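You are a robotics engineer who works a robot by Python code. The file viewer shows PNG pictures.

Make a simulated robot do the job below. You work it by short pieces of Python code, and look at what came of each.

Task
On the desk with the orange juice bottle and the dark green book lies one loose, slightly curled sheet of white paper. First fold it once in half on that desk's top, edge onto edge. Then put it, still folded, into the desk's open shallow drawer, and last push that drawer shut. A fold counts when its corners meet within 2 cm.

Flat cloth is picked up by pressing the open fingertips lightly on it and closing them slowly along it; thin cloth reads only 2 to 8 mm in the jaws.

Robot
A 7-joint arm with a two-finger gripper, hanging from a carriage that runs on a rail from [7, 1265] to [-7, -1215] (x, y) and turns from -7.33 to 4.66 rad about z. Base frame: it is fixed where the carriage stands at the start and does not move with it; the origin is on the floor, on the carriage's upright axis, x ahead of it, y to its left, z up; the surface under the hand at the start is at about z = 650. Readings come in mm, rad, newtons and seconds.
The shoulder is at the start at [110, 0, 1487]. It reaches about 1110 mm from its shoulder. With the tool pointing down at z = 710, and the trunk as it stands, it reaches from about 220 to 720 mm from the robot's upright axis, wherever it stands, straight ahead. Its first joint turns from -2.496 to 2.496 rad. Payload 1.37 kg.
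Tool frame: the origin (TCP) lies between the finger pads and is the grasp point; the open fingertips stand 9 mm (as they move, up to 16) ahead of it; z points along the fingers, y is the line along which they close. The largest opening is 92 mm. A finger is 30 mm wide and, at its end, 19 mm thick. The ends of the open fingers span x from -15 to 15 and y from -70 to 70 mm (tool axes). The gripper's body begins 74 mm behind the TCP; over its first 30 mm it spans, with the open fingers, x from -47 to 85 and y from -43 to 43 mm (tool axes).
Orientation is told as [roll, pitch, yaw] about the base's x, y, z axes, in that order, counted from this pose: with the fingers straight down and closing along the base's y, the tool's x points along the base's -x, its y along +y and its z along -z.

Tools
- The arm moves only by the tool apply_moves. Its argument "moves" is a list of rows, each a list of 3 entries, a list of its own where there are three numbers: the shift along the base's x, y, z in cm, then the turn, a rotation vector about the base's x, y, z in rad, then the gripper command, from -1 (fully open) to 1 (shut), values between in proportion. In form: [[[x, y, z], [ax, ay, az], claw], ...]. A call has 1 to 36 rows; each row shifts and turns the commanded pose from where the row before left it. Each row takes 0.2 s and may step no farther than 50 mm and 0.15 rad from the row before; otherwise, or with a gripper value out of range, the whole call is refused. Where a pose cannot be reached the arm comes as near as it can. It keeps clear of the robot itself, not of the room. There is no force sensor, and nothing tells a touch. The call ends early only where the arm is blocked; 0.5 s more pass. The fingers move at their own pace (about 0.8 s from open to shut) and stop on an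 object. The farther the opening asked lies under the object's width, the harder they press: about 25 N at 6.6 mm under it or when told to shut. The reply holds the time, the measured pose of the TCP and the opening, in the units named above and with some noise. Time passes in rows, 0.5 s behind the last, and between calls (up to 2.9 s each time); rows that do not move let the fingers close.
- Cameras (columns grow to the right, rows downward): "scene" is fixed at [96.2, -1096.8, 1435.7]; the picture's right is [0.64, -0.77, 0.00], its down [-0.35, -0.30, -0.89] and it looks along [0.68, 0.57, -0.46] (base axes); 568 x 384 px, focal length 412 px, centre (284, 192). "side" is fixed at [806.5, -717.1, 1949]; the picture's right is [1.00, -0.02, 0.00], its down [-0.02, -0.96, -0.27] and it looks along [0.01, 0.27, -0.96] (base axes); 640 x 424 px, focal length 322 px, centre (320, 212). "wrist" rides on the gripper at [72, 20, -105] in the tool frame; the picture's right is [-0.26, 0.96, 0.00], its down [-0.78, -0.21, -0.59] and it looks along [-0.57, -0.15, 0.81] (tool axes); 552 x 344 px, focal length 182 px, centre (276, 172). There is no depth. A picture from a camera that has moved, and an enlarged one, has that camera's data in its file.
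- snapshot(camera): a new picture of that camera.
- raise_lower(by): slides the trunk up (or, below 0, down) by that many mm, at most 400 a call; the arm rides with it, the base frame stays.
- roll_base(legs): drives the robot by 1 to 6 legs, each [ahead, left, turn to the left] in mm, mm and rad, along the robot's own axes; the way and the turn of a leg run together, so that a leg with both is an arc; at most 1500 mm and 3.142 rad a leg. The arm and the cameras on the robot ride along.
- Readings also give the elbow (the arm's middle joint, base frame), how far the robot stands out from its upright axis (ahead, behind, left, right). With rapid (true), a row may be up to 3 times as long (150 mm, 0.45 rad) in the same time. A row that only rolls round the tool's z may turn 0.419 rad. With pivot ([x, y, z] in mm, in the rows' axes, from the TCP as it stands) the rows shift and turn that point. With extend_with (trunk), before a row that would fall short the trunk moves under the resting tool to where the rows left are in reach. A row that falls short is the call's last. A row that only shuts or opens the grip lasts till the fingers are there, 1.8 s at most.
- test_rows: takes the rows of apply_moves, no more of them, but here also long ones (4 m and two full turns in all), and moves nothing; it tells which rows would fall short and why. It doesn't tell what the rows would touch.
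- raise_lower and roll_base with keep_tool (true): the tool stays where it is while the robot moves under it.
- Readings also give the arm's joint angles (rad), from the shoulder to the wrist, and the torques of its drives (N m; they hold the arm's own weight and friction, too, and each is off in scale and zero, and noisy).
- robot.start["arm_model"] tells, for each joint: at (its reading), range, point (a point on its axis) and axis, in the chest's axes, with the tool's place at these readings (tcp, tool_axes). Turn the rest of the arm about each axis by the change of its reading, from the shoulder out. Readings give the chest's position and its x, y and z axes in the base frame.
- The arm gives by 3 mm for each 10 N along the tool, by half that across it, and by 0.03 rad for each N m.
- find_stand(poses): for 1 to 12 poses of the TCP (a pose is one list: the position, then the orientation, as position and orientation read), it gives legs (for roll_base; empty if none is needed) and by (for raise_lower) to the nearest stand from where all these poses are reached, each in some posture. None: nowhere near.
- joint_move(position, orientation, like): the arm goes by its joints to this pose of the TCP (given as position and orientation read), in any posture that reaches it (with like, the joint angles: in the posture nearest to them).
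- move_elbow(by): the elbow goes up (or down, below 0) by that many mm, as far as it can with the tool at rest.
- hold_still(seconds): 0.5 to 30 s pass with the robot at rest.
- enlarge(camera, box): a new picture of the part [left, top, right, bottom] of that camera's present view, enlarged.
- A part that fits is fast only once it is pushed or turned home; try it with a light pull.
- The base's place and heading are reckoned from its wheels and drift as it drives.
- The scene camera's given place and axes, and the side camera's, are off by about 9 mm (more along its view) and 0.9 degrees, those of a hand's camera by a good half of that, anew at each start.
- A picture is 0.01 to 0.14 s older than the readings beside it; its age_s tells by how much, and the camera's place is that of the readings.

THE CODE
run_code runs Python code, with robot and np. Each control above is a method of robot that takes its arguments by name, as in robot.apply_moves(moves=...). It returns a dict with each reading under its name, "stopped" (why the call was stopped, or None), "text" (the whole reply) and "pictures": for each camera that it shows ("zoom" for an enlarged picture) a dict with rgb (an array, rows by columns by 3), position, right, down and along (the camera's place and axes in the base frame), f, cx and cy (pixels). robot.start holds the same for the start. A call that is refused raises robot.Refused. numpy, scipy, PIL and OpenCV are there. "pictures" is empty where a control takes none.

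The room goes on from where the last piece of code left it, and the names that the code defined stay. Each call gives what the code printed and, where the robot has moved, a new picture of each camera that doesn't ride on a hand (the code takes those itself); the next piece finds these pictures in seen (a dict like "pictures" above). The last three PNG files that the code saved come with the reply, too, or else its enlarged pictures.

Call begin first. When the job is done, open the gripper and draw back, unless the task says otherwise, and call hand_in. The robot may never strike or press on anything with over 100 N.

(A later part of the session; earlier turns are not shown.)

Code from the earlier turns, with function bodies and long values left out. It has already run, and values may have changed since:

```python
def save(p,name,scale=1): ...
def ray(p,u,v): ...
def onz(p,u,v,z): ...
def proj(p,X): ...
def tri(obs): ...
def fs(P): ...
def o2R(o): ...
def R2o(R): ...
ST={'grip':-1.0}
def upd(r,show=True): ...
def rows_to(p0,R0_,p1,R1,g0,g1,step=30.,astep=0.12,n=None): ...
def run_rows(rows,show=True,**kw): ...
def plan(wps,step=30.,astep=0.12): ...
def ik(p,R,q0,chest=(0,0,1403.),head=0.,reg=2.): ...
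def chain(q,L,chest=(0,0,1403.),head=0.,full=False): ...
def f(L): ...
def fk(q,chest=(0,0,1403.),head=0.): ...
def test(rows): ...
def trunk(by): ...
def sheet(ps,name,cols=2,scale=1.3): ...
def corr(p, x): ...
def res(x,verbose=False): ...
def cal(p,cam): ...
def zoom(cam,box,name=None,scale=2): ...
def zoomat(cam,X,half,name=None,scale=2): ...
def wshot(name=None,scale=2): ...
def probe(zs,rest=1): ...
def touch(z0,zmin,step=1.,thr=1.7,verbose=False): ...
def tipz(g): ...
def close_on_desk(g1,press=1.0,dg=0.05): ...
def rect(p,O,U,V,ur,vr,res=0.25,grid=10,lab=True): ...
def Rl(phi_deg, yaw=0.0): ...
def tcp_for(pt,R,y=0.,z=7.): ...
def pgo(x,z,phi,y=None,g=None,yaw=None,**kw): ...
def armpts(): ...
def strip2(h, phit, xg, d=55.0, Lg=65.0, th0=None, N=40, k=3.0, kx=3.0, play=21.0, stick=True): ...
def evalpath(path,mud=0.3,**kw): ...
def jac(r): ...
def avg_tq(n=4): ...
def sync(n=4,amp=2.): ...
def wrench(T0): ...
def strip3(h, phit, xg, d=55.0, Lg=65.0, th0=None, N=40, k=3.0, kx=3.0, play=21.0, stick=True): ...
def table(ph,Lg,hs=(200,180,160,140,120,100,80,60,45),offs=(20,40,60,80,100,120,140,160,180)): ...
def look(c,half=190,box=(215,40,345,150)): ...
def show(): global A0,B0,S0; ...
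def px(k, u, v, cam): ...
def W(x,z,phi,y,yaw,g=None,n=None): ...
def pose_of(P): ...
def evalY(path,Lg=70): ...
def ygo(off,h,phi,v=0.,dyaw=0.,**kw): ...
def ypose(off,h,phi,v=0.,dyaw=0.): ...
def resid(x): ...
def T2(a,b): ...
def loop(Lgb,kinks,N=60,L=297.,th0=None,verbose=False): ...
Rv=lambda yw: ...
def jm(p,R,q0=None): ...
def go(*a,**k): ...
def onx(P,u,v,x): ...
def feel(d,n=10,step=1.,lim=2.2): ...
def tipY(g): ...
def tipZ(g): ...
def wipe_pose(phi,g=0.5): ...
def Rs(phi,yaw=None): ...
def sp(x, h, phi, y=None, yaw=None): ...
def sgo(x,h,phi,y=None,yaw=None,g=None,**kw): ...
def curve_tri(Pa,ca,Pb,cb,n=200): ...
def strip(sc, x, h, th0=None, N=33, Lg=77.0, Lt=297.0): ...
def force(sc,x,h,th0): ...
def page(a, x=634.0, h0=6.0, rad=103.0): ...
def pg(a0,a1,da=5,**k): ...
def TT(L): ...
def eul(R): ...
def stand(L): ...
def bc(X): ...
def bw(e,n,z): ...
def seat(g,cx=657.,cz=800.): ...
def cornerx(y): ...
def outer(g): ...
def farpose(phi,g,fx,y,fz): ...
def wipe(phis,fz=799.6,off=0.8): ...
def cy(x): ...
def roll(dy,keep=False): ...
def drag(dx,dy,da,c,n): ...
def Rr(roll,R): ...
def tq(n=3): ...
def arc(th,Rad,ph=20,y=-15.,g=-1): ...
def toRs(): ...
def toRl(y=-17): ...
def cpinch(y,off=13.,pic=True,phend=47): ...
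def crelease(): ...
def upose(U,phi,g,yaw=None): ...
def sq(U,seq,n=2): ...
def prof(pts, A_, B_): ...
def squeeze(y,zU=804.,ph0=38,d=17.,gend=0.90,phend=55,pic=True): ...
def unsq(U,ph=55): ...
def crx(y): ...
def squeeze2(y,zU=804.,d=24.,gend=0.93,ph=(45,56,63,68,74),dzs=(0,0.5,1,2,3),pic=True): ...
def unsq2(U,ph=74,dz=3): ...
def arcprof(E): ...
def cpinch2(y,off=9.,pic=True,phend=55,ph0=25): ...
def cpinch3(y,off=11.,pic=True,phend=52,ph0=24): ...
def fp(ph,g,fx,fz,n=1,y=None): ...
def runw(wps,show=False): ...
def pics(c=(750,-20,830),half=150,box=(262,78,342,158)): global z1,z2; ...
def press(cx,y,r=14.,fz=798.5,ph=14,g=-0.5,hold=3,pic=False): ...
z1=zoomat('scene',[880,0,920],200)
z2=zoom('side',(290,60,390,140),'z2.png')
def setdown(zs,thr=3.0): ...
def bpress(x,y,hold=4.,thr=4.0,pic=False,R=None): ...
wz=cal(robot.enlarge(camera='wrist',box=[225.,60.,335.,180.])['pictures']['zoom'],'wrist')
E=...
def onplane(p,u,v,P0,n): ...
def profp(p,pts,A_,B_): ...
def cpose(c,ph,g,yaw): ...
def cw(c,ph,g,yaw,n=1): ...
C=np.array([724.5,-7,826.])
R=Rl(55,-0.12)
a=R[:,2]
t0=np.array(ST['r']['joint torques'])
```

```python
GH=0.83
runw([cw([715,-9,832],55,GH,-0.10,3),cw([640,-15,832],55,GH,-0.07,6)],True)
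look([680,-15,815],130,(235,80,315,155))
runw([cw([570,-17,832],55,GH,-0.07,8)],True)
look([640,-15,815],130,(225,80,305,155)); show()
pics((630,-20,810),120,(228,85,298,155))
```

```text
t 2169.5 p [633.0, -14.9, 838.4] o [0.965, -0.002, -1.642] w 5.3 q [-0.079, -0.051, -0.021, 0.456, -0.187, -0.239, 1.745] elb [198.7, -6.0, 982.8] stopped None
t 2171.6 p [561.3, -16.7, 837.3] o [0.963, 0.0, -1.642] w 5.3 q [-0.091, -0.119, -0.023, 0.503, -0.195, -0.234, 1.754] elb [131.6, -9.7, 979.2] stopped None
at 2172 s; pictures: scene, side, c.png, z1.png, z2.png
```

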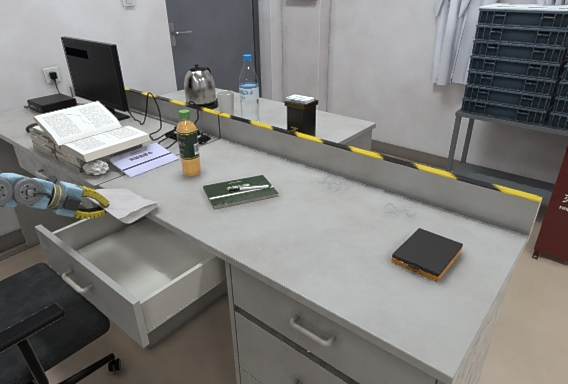

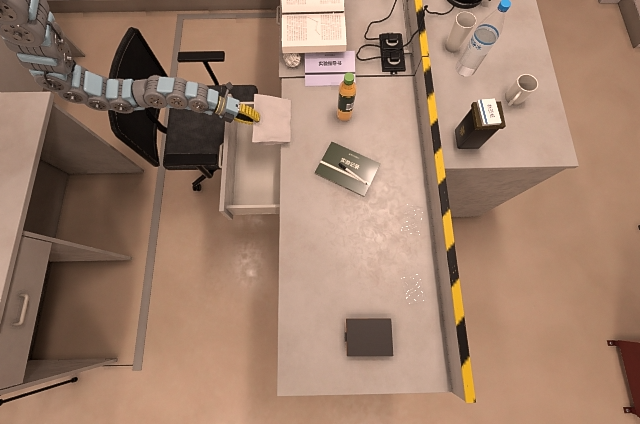

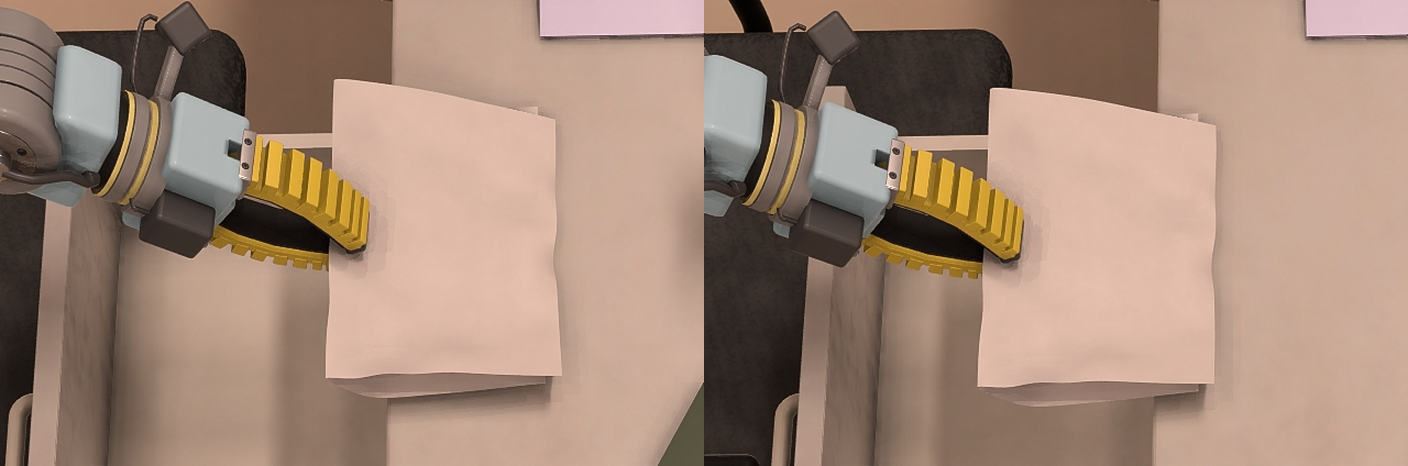

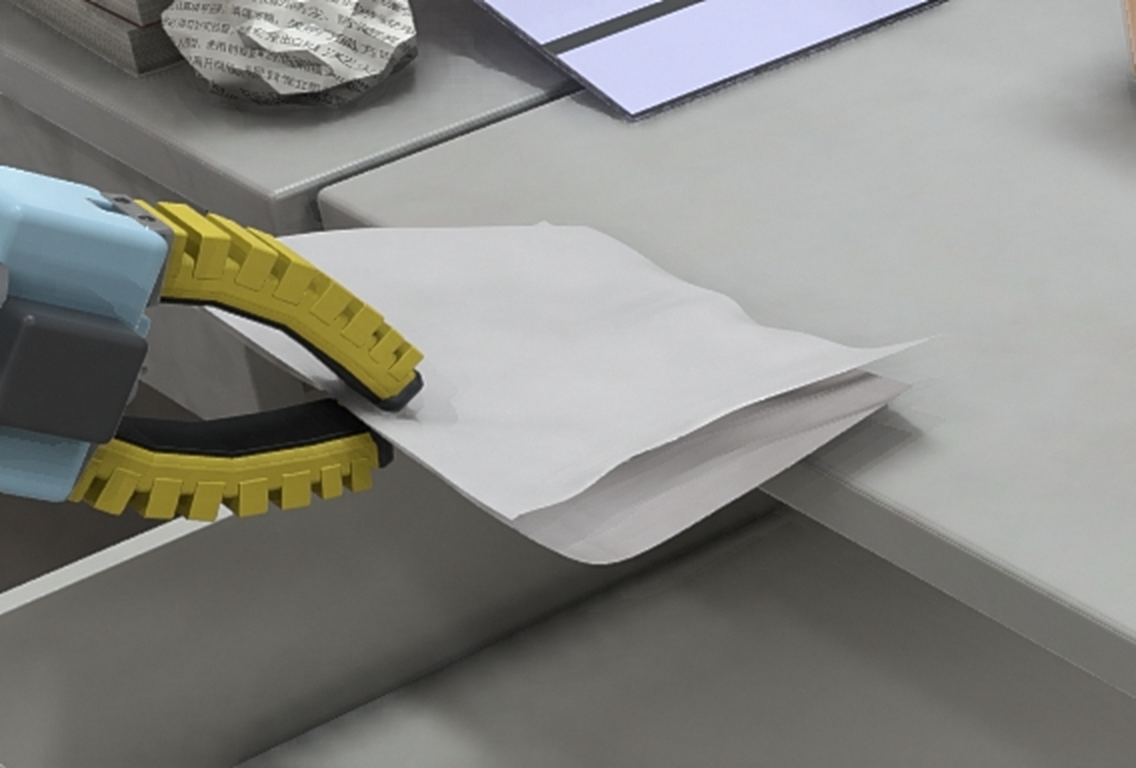

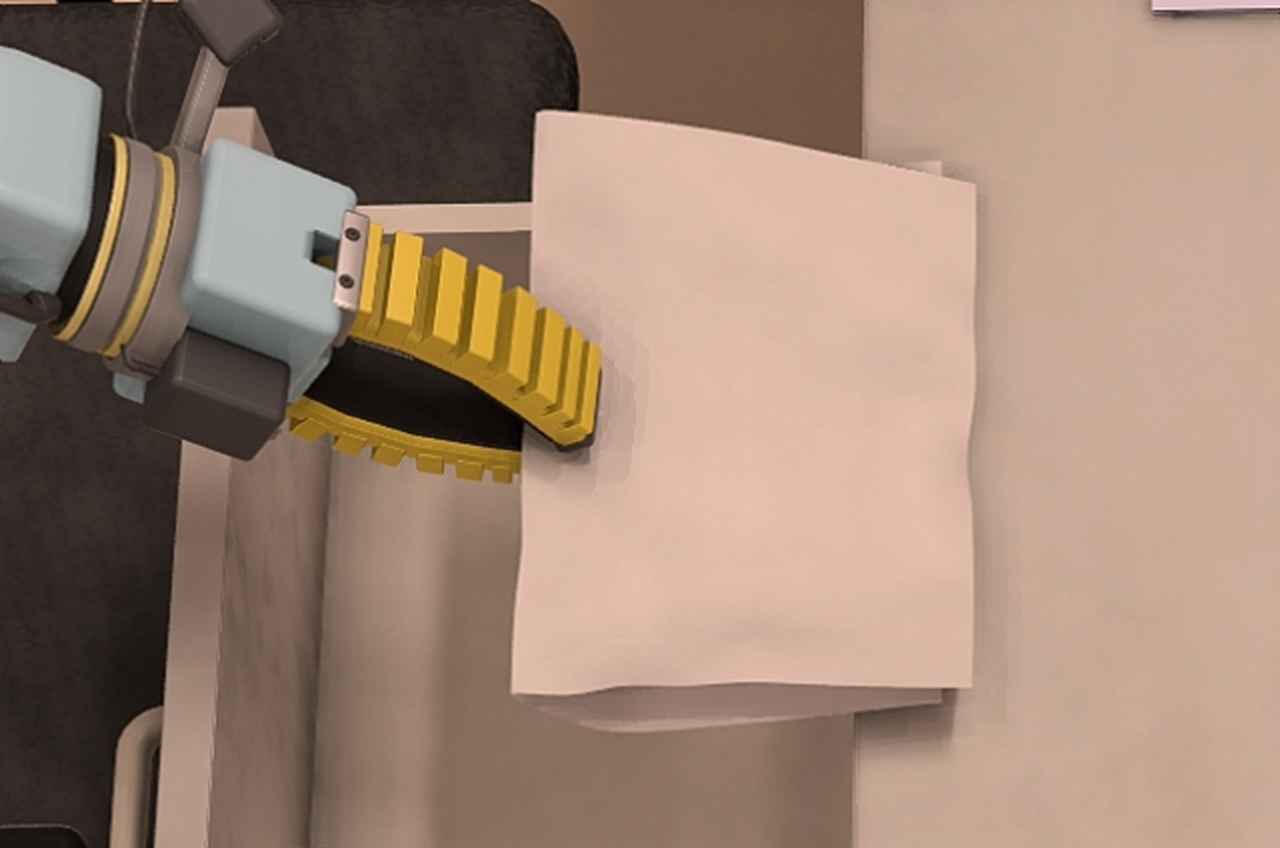

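```python
GH=0.74
runw([cw([570,-17,832],55,GH,-0.07,2),cw([571,-17,824],38,GH,-0.07,5)],True)
look([640,-15,805],110,(228,85,298,155))
runw([cw([560,-17,824],38,GH,-0.07,4)],True)
look([640,-15,805],110,(228,85,298,155)); show()
pics((630,-20,810),120,(228,85,298,155))
```

```text
t 2173.8 p [563.5, -17.5, 831.8] o [0.662, 0.002, -1.643] w 13.1 q [-0.084, -0.079, 0.002, 0.532, -0.082, -0.412, 1.703] elb [182.5, -17.1, 997.9] stopped None
t 2175.1 p [552.9, -17.3, 833.8] o [0.666, 0.001, -1.643] w 13.2 q [-0.086, -0.089, -0.002, 0.541, -0.089, -0.412, 1.703] elb [174.2, -11.1, 998.5] stopped None
at 2177 s; pictures: scene, side, c.png, z1.png, z2.png
```

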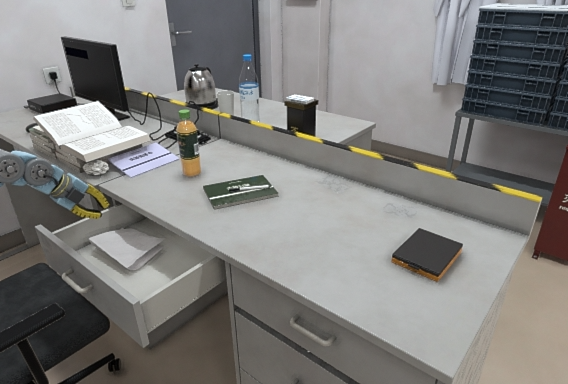

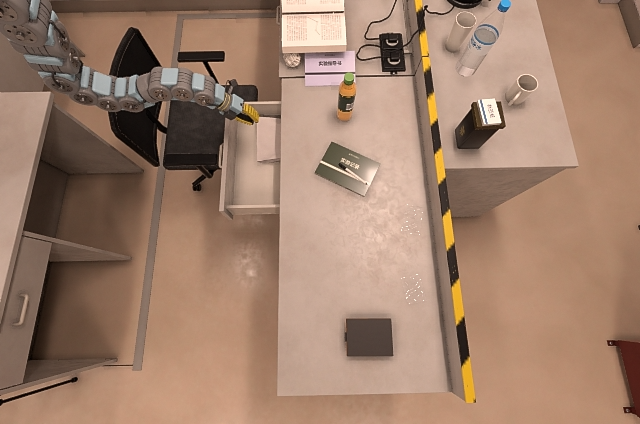

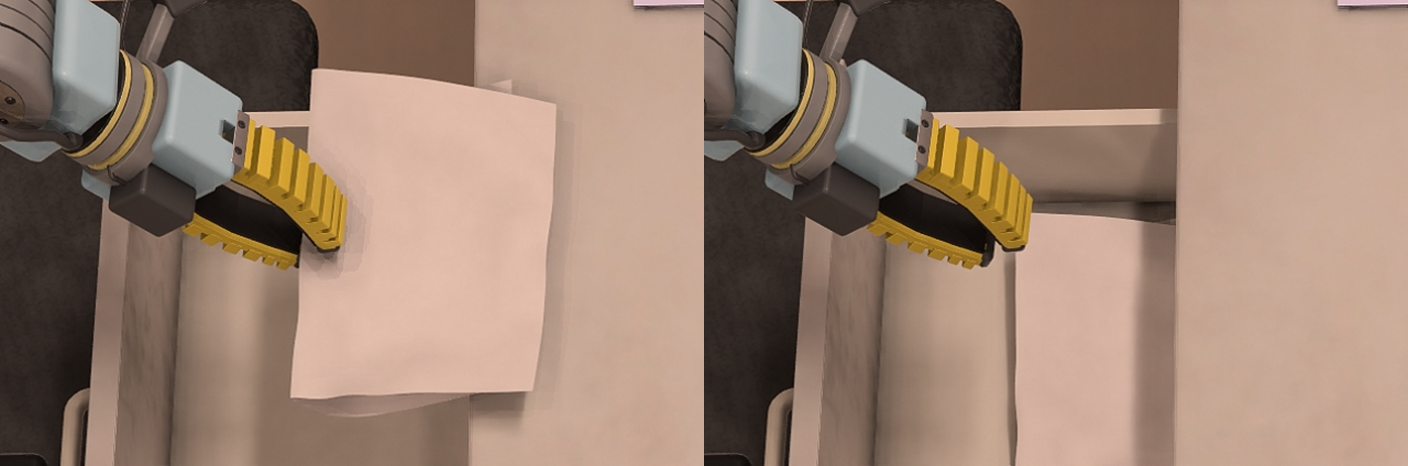

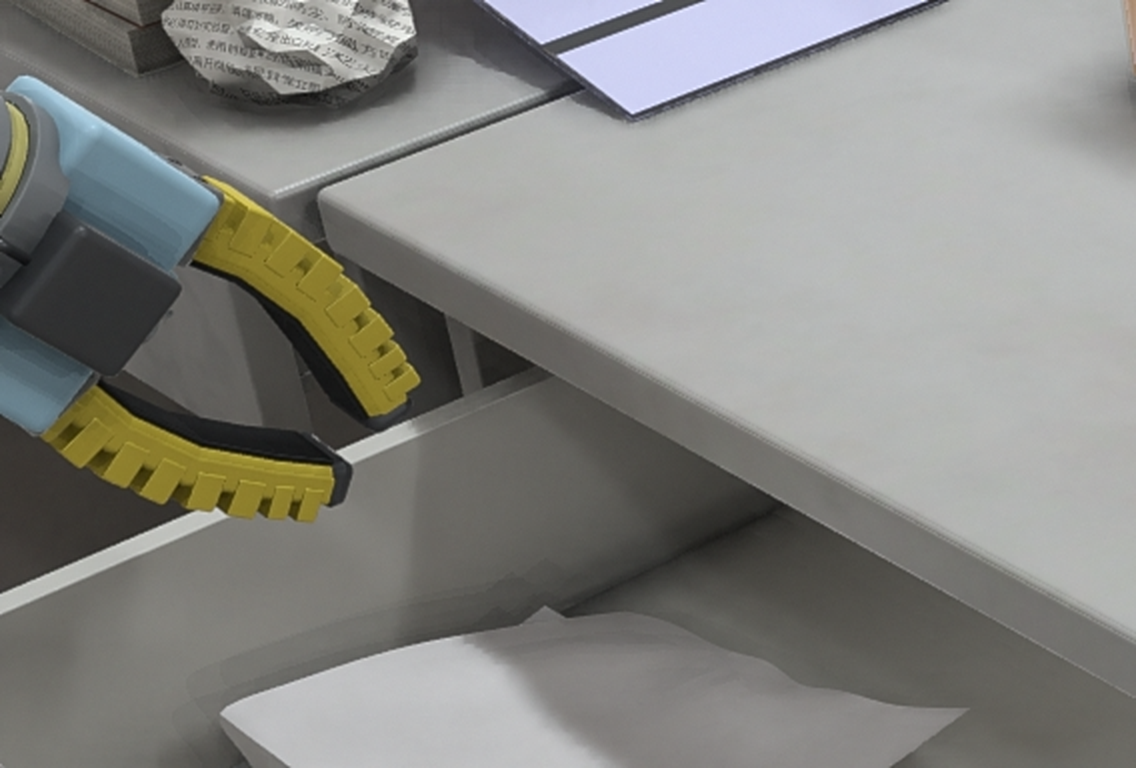

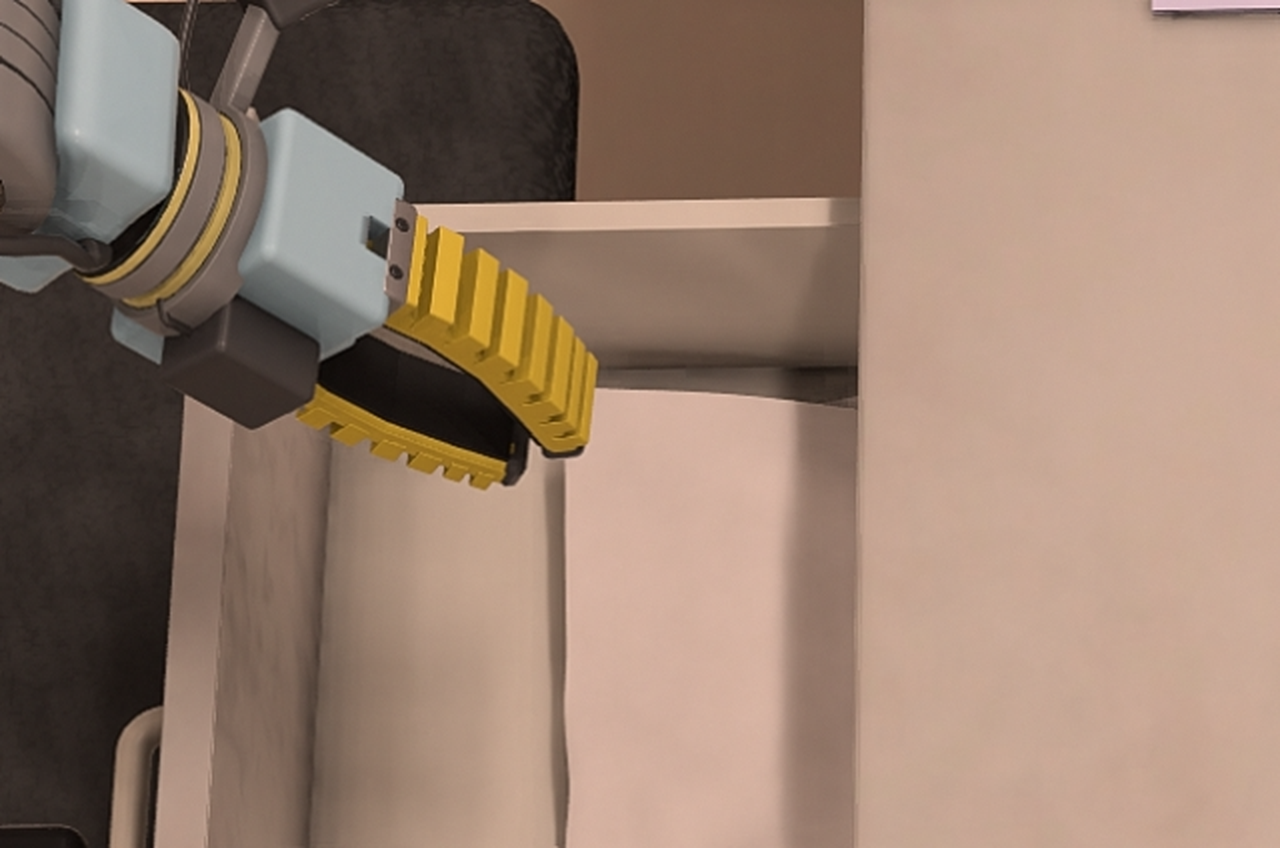

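```python
go([520,-17,900],Rl(30,0.),g=0.3,show=False)
pics((590,-30,680),130,(232,105,302,175))
w1=wshot('w1.png',2)
```

```text
at 2178 s; pictures: scene, side, z1.png, z2.png, w1.png
```

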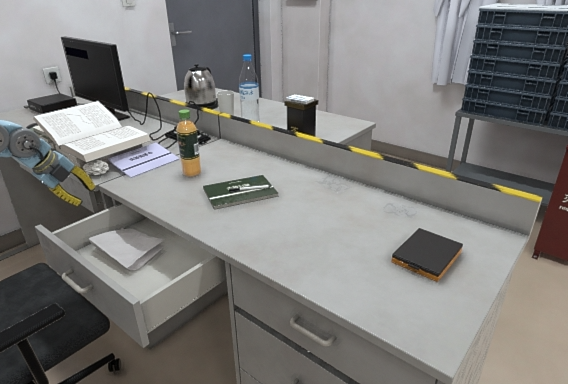

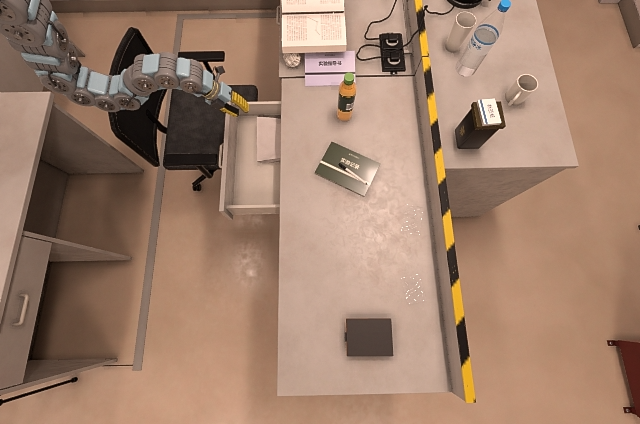

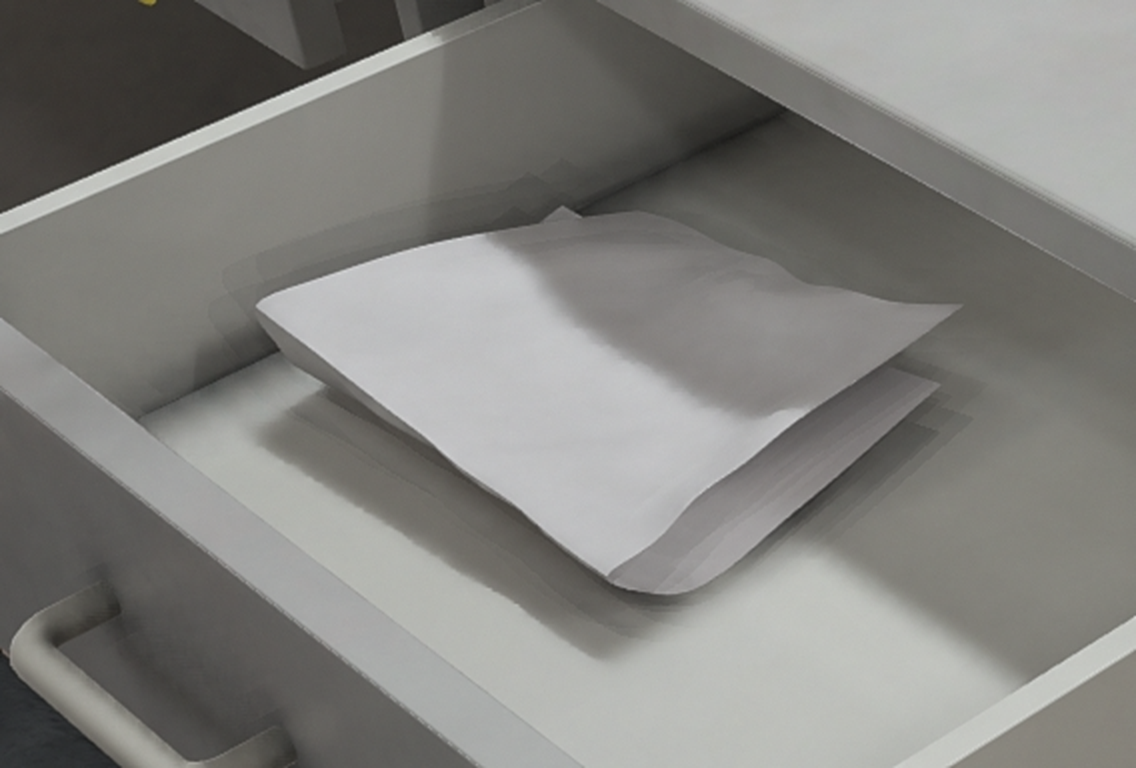

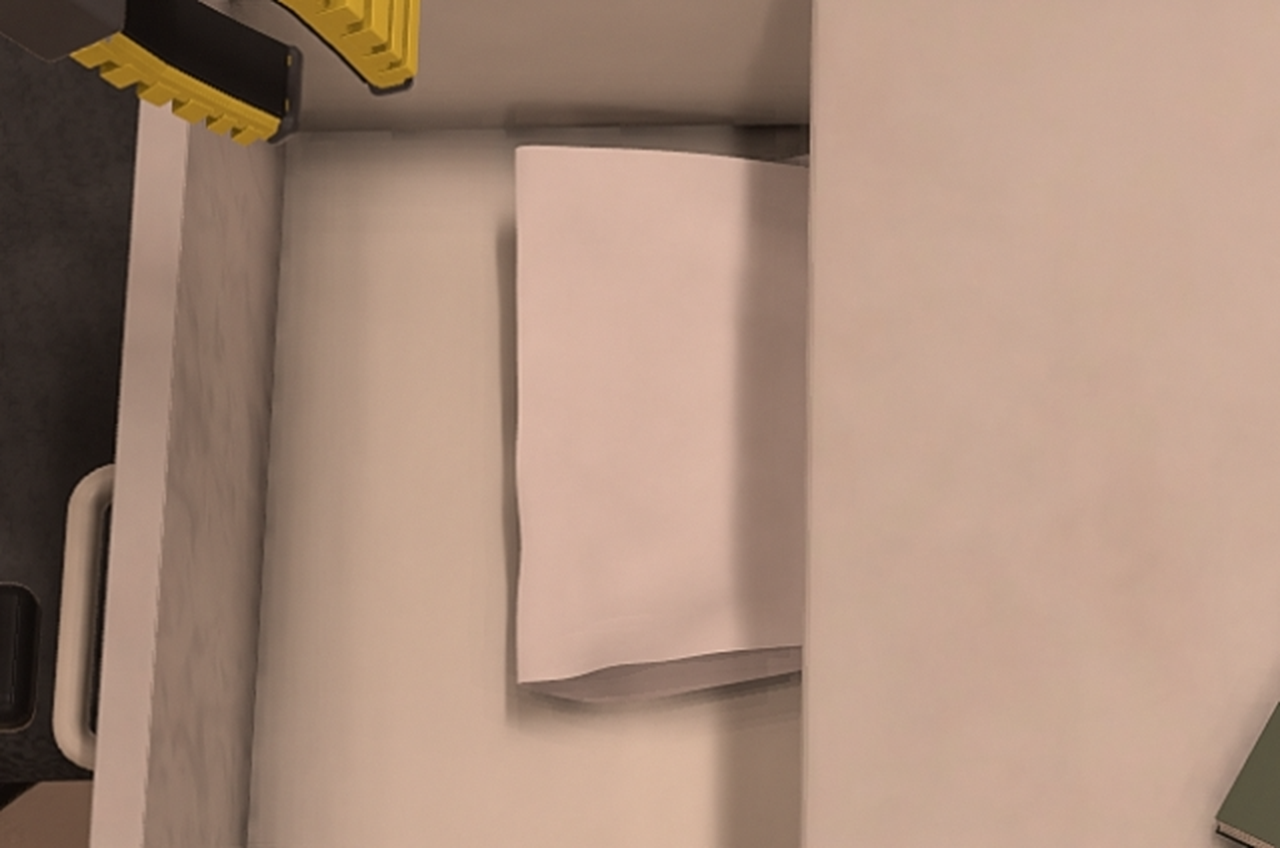

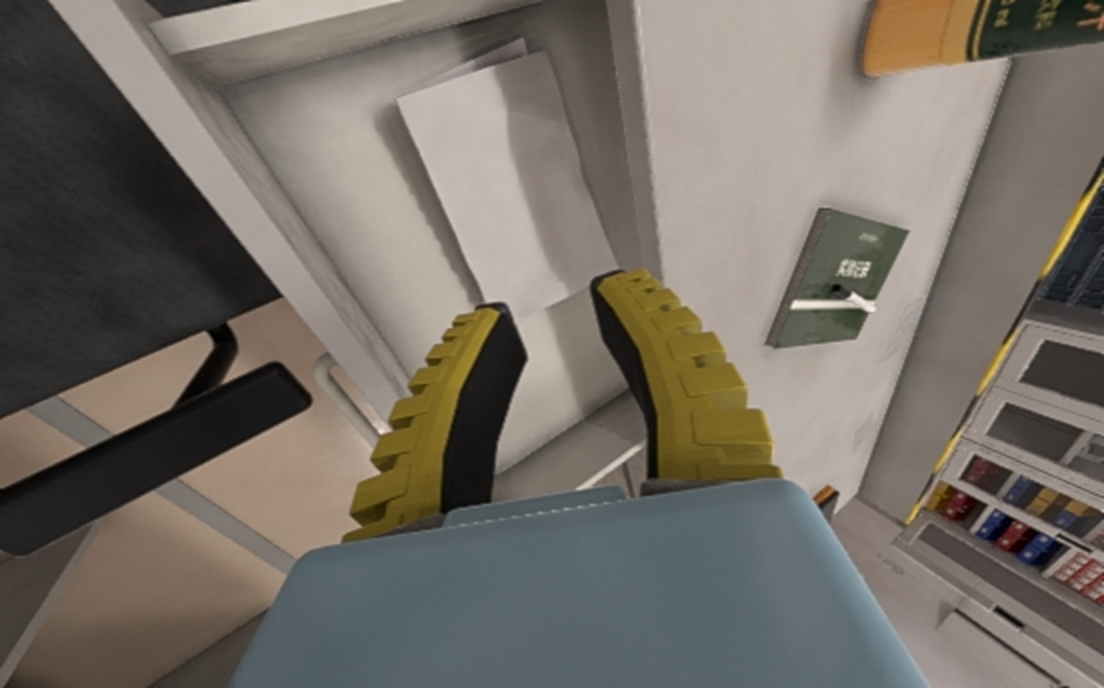

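```python
P=TT([((256,306),(516,147)),((607,576),(518,684))])
E=curve_tri(z1,[(256,306),(330,365),(430,445),(460,470),(510,502),(607,576)],z2,[(516,147),(518,300),(516,450),(521,540),(518,684)]); print(E.round(1))
print('front panel inner top', onz(z2,190/2,125/2,769).round(1), onz(z2,147/2,840/2,769).round(1))
print('floor corner', TT([((140,417),(289,131))]))
print('tri wrist', [tri([(z1,a[0]/2,a[1]/2),(w1,b[0]/2,b[1]/2)]) for a,b in [((562,205),(524,39)),((640,211),(543,50)),((256,306),(397,99))]])
r=ST['r']; print({k:r[k] for k in r if k not in ('text','pictures')})
print(robot.start['arm_model'])
```

```text
[[ 540.1   78.9  692.6    0.2]
 [ 543.1 -126.6  675.1    0. ]]
[[ 540.1   78.9  692.6    0.2]
 [ 541.2   20.1  685.9    0. ]
 [ 541.1  -37.5  680.7    0.2]
 [ 543.3  -71.7  677.7    0.2]
 [ 543.1 -126.6  675.1    0. ]]
front panel inner top [443.6  42.2 769. ] [ 442.9 -222.2  769. ]
[[473.6  66.8 697.5  39.8]]
floor corner [[473.6  66.8 697.5]]
tri wrist [(array([659.9,  89.5, 669.7]), array([1.1, 1.1])), (array([682.8,  79.9, 658.1]), array([0.2, 0.2])), (array([540.8,  76.5, 694. ]), array([1.4, 1.4]))]
{'stopped': None, 'time': 2177.7, 'position': [518.5, -16.7, 900.5], 'orientation': [0.532, 0.0, -1.572], 'width': 32.7, 'joint angles': [-0.031, -0.094, 0.023, 0.634, 0.026, -0.572, 1.616], 'joint torques': [-0.16, 6.63, -0.62, 4.37, -0.2, 0.79, -0.03], 'elbow': [182.4, -28.9, 1028.6], "joints allow a turn about the tool's z of": [2.269, -5.411], 'trunk travel left (down, up)': [-374.0, 207.0], 'robot x, y, heading': [0.6, -15.5, -0.022], 'stands out': [555.0, 140.0, 111.0, 123.0], 'chest position': [0.0, -16.8, 1456.5], 'chest axes': [[0.9997, -0.0241, 0.0], [0.0241, 0.9997, 0.0001], [0.0, -0.0001, 1.0]]}
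{'at': [-0.18151, 0.13579, 0.62518, 0.47822, 1.41162, -0.68661, 0.55083], 'range': [[-2.46091, 2.46091], [-0.41888, 0.64577], [-0.62832, 0.62832], [-0.29671, 0.64577], [-2.86234, 2.86234], [-0.68068, 0.68068], [-3.00197, 3.00197]], 'point': [[110.0, 0.0, 85.0], [137.1, 5.0, -133.2], [192.4, -25.5, -246.6], [384.1, -161.3, -236.6], [435.4, -129.9, -204.5], [575.1, -44.2, -242.0], [575.1, -44.2, -302.0]], 'axis': [[0.0, 0.0, -1.0], [0.5416, -2.9507, 0.0], [-1.8062, -0.3315, -0.7923], [-1.2518, -1.5108, 3.4858], [0.7523, 0.4615, 0.4702], [1.5685, -2.5573, 0.0006], [0.0004, 0.0, -1.0]], 'slides': [False, False, False, False, False, False, False], 'tcp': [575.2, -44.2, -455.0], 'tool_axes': [[-1.0, 0.0006, -0.0004], [0.0006, 1.0, 0.0], [0.0004, 0.0, -1.0]]}
at 2178 s; pictures: none, as the robot has not moved
```

```python
def clr(T,ph):
    d=np.array([443.3-T[0],769-T[2]]); c,s=np.cos(np.radians(ph)),np.sin(np.radians(ph))
    return round(d@[c,s],1),round(d@[s,-c],1)
go([540,-24,900],Rl(20,0.),g=0.8,show=False)
trunk(-70); trunk(1385-ST['r']['chest position'][2])
wps=[cw([535,-24,820],8,0.8,0.,None),cw([520,-24,700],6,0.8,0.,None),cw([518,-24,668],6,0.8,0.,4),cw([560,-24,668],14,0.8,0.,6),cw([610,-26,668],25,0.8,0.,8)]
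print(test(plan(wps))); print([clr(T,p) for T,p in (([518,0,668],6),([560,0,668],14),([610,0,668],25))])
```

```text
t 2179.4 p [539.7, -24.2, 901.5] o [0.352, 0.0, -1.572] w 11.7 q [-0.009, -0.026, 0.026, 0.621, 0.058, -0.684, 1.607] elb [252.8, -33.3, 1030.3] stopped None
[0.4, -17.9, 1441.8] [-358.0, 223.0]
t 2183.0 p [537.9, -23.2, 900.5] o [0.35, -0.002, -1.574] w 11.7 q [0.086, 0.049, 0.559, 0.641, 1.162, -0.599, 2.363] elb [295.7, -183.9, 1099.0] stopped None
[0.5, -17.4, 1382.5] [-301.0, 280.0]
every row is in reach
[(np.float64(-63.7), np.float64(-108.3)), (np.float64(-88.8), np.float64(-126.2)), (np.float64(-108.4), np.float64(-162.0))]
at 2183 s; pictures: scene, side
```

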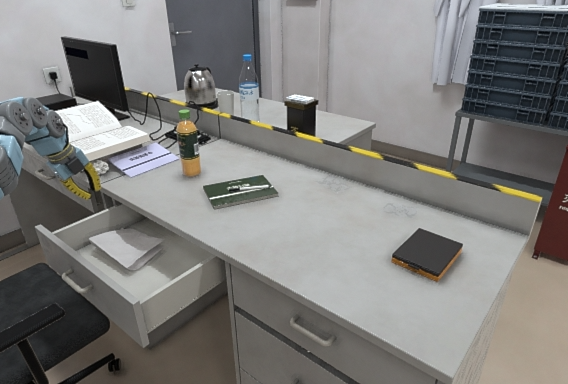

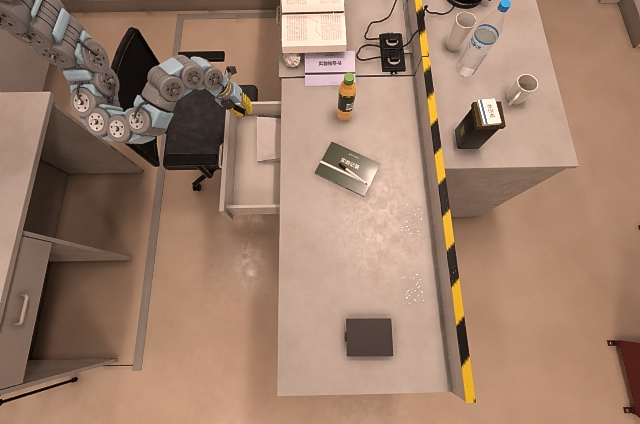

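```python
runw([cw([540,-24,800],15,0.8,0.,None)],True)
r=robot.move_elbow(by=-120); upd(r)
runw([cw([522,-24,720],7,0.8,0.,None)],True)
look([560,-24,720],160,(215,95,305,175)); show()
```

```text
t 2184.3 p [539.2, -23.9, 809.0] o [0.262, 0.002, -1.572] w 11.7 q [-0.136, -0.002, 0.504, 0.555, 0.941, -0.56, 2.217] elb [292.8, -161.6, 1038.0] stopped None
t 2186.1 p [538.2, -24.9, 808.6] o [0.262, 0.002, -1.572] w 11.7 q [-0.012, -0.01, 0.143, 0.581, 0.307, -0.665, 1.777] elb [265.4, -71.9, 972.1] stopped None
t 2187.1 p [521.8, -24.5, 729.4] o [0.125, 0.004, -1.573] w 11.7 q [-0.079, -0.003, 0.136, 0.508, 0.279, -0.627, 1.751] elb [269.2, -67.4, 951.8] stopped None
at 2187 s; pictures: scene, side, a.png, b.png, c.png
```

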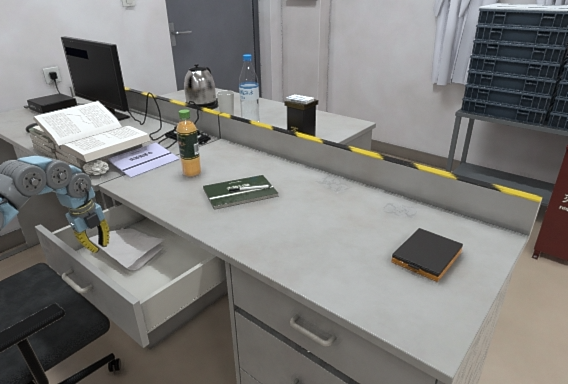

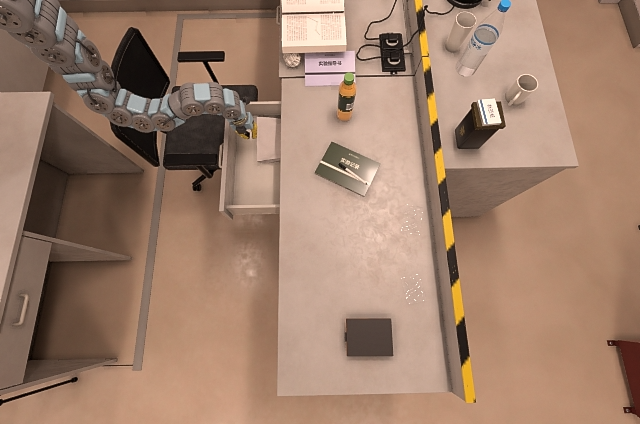

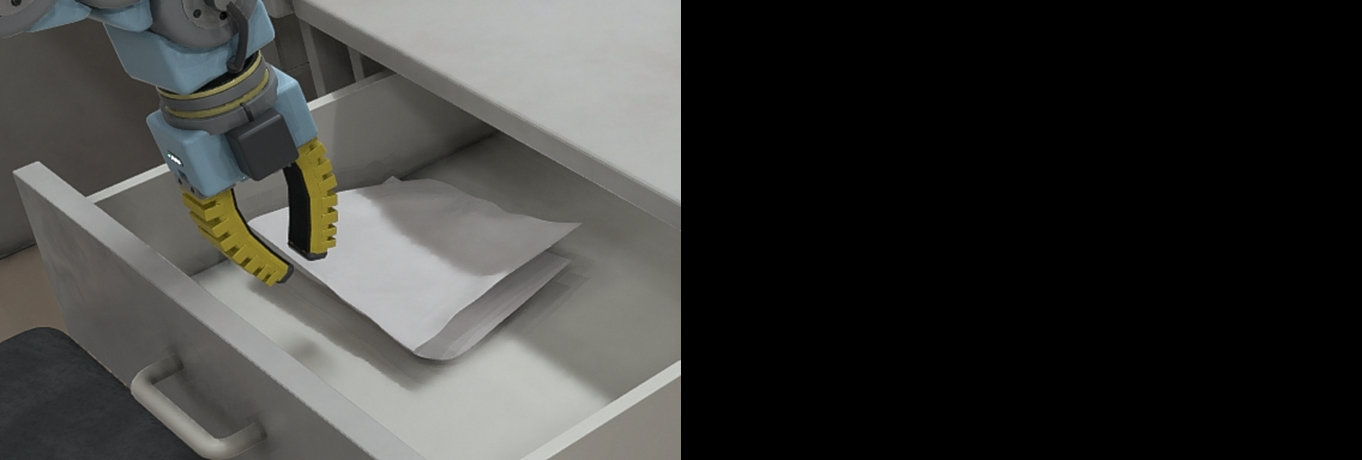

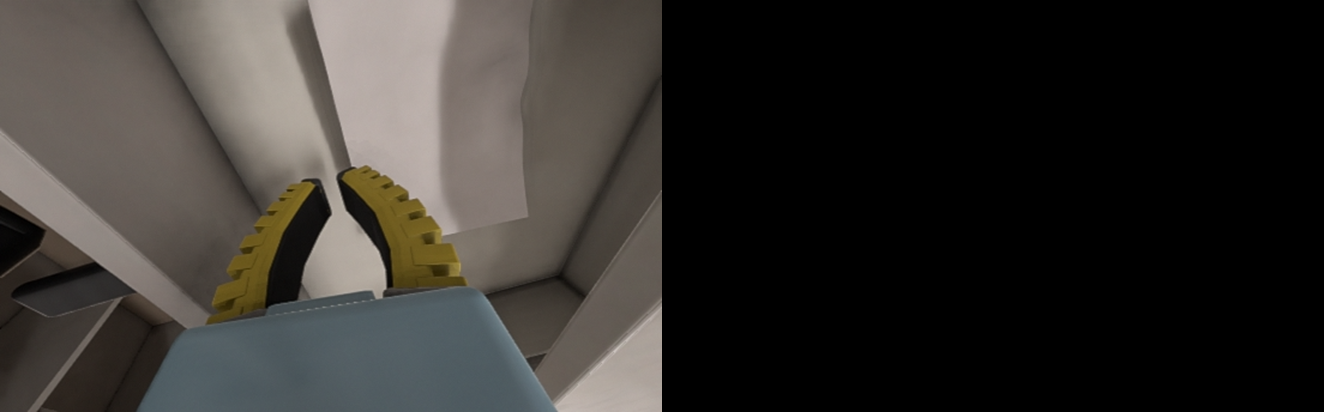

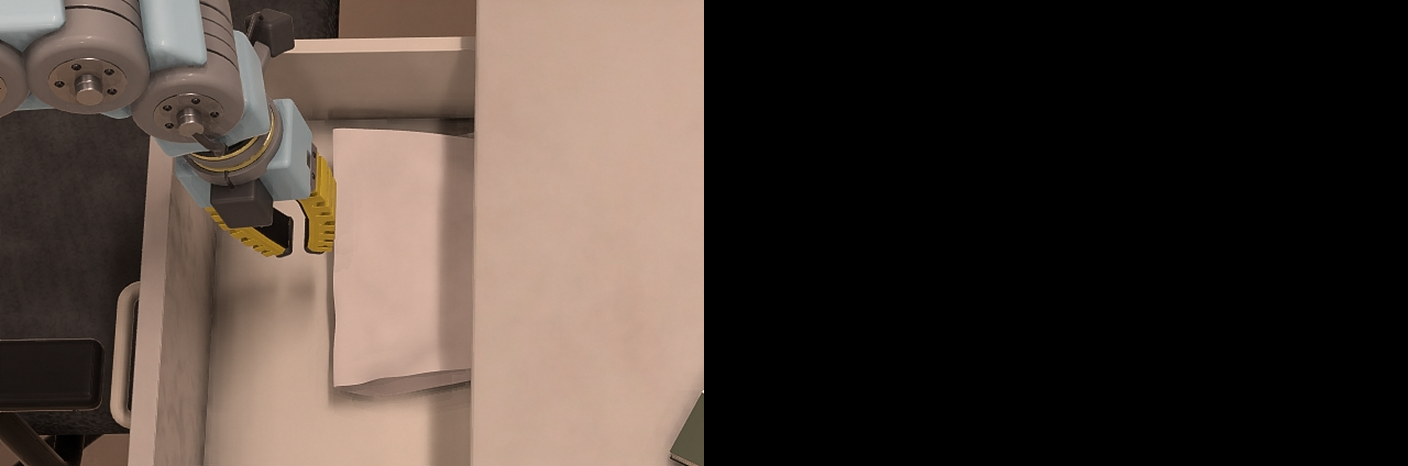

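```python
bw=onz(B0[0],560/1.2,277/1.2,650); print('back right floor corner',bw.round(0))
assert bw[0]>790
runw([cw([516,-24,670],6,0.8,0.,5)],True)
runw([cw([545,-24,670],12,0.8,0.,5),cw([600,-27,670],24,0.8,0.,9)],True)
runw([cw([575,-27,690],30,0.8,0.,3)])
look([640,-24,690],130,(232,105,302,175)); show()
pics((640,-30,680),130,(232,105,302,175))
```

```text
back right floor corner [ 833. -347.  650.]
t 2188.4 p [516.3, -24.5, 681.5] o [0.112, 0.006, -1.572] w 11.7 q [-0.115, -0.003, 0.129, 0.461, 0.255, -0.572, 1.733] elb [261.4, -61.0, 933.3] stopped None
t 2192.3 p [596.9, -27.6, 680.9] o [0.415, 0.002, -1.572] w 11.7 q [-0.159, 0.009, 0.138, 0.417, 0.211, -0.428, 1.74] elb [270.1, -61.7, 925.0] stopped None
at 2194 s; pictures: scene, side, c.png, z1.png, z2.png
```

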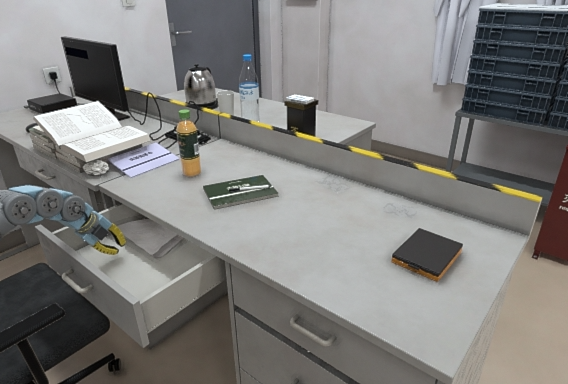

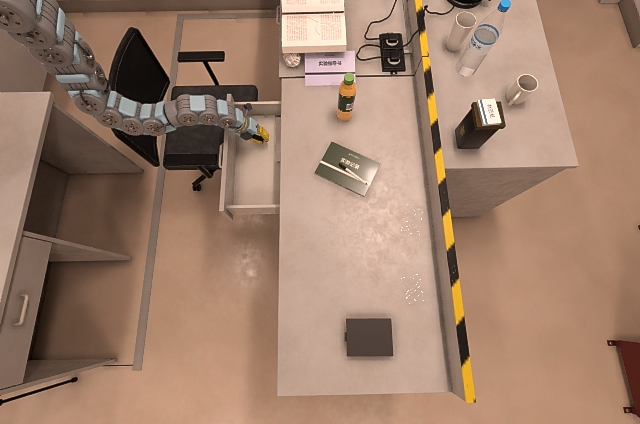

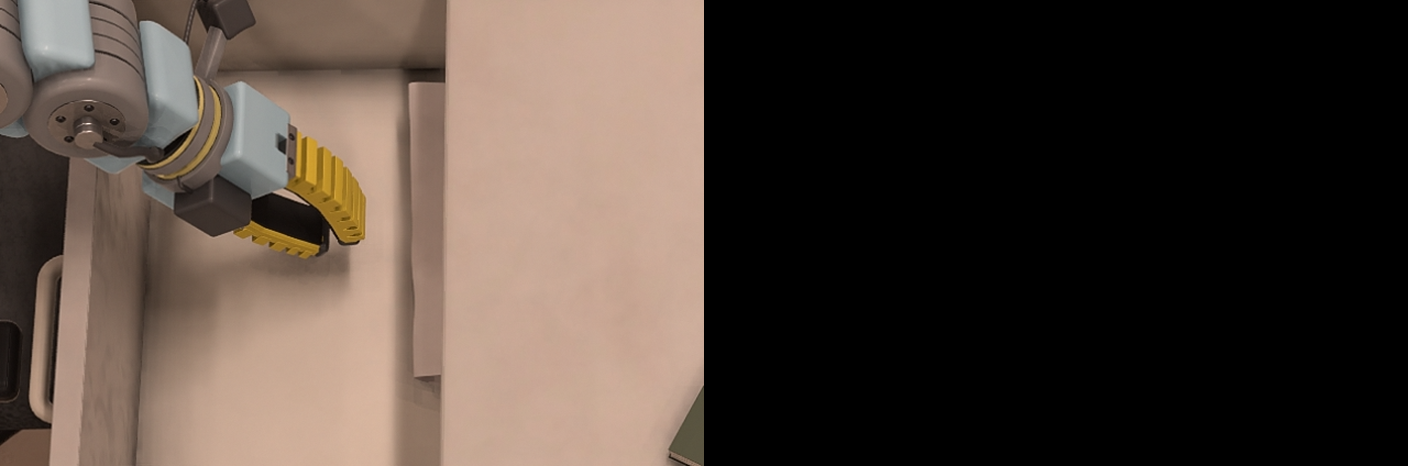

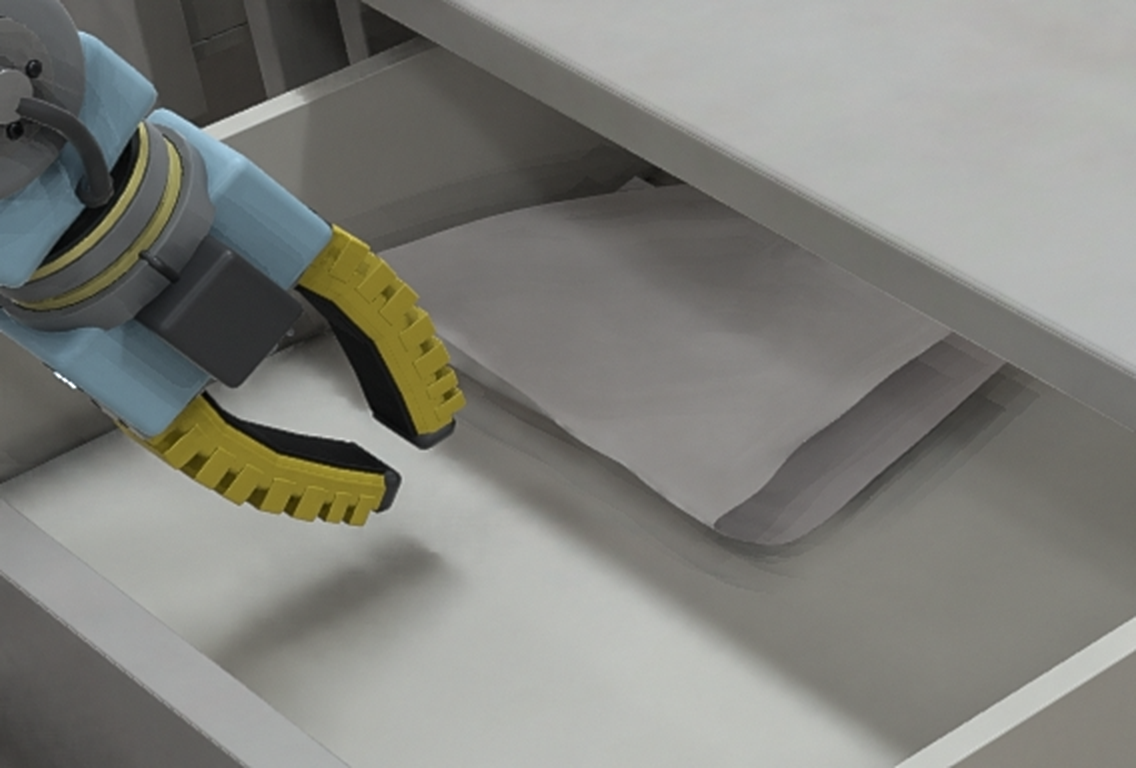

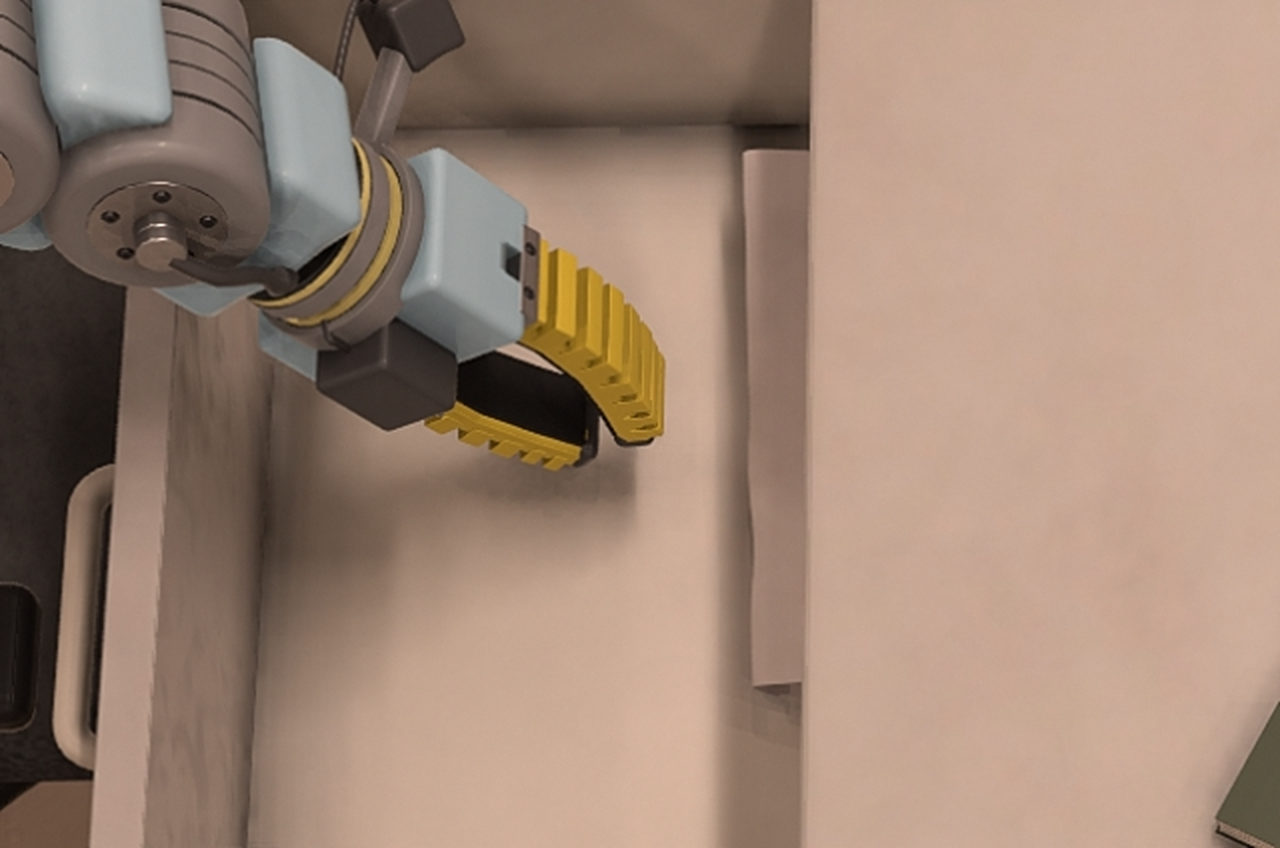

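```python
P=TT([((714,529),(754,686))]); print(onz(z2,744/2,151/2,692.6).round(1),onz(z2,748/2,420/2,682).round(1))
T=np.array([643,-26,671.5]); a=Rl(45,0.02)[:,2]; print(clr(T,45),clr(T-a*30,45))
runw([cw(T-a*35+[0,0,3],45,0.45,0.02,None)],True)
look([640,-24,700],150,(222,100,302,175))
t0=np.array(ST['r']['joint torques'])
runw([cw(T,45,0.45,0.02,7)],True); print((np.array(ST['r']['joint torques'])-t0).round(2))
look([640,-24,700],150,(222,100,302,175))
runw([cw(T+[0,0,1],46,0.6,0.02,1),cw(T+[0,0,2],46,0.72,0.02,1),cw(T+[0,0,3],46,0.81,0.02,1),cw(T+[0,0,4],46,0.9,0.02,2)],True)
look([640,-24,700],150,(222,100,302,175)); show()
```

```text
[[ 627.1 -128.9  672.9    0.8]]
[623.5  75.  692.6] [624.8 -28.3 682. ]
(np.float64(-72.3), np.float64(-210.2)) (np.float64(-72.3), np.float64(-180.2))
t 2195.1 p [610.3, -27.1, 707.9] o [0.786, 0.0, -1.543] w 26.7 q [-0.169, -0.045, 0.141, 0.429, 0.122, -0.269, 1.794] elb [208.9, -72.7, 910.0] stopped None
t 2196.7 p [634.4, -26.9, 679.8] o [0.785, -0.001, -1.543] w 26.7 q [-0.194, -0.014, 0.129, 0.375, 0.122, -0.229, 1.766] elb [236.1, -62.9, 902.6] stopped None
[-0.5  -1.79 -0.54 -3.61  0.26 -0.18 -0.02]
t 2198.6 p [638.0, -26.6, 682.4] o [0.803, 0.001, -1.553] w 5.3 q [-0.187, -0.012, 0.12, 0.374, 0.098, -0.222, 1.773] elb [232.9, -58.4, 902.2] stopped None
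at 2199 s; pictures: scene, side, a.png, b.png, c.png
```

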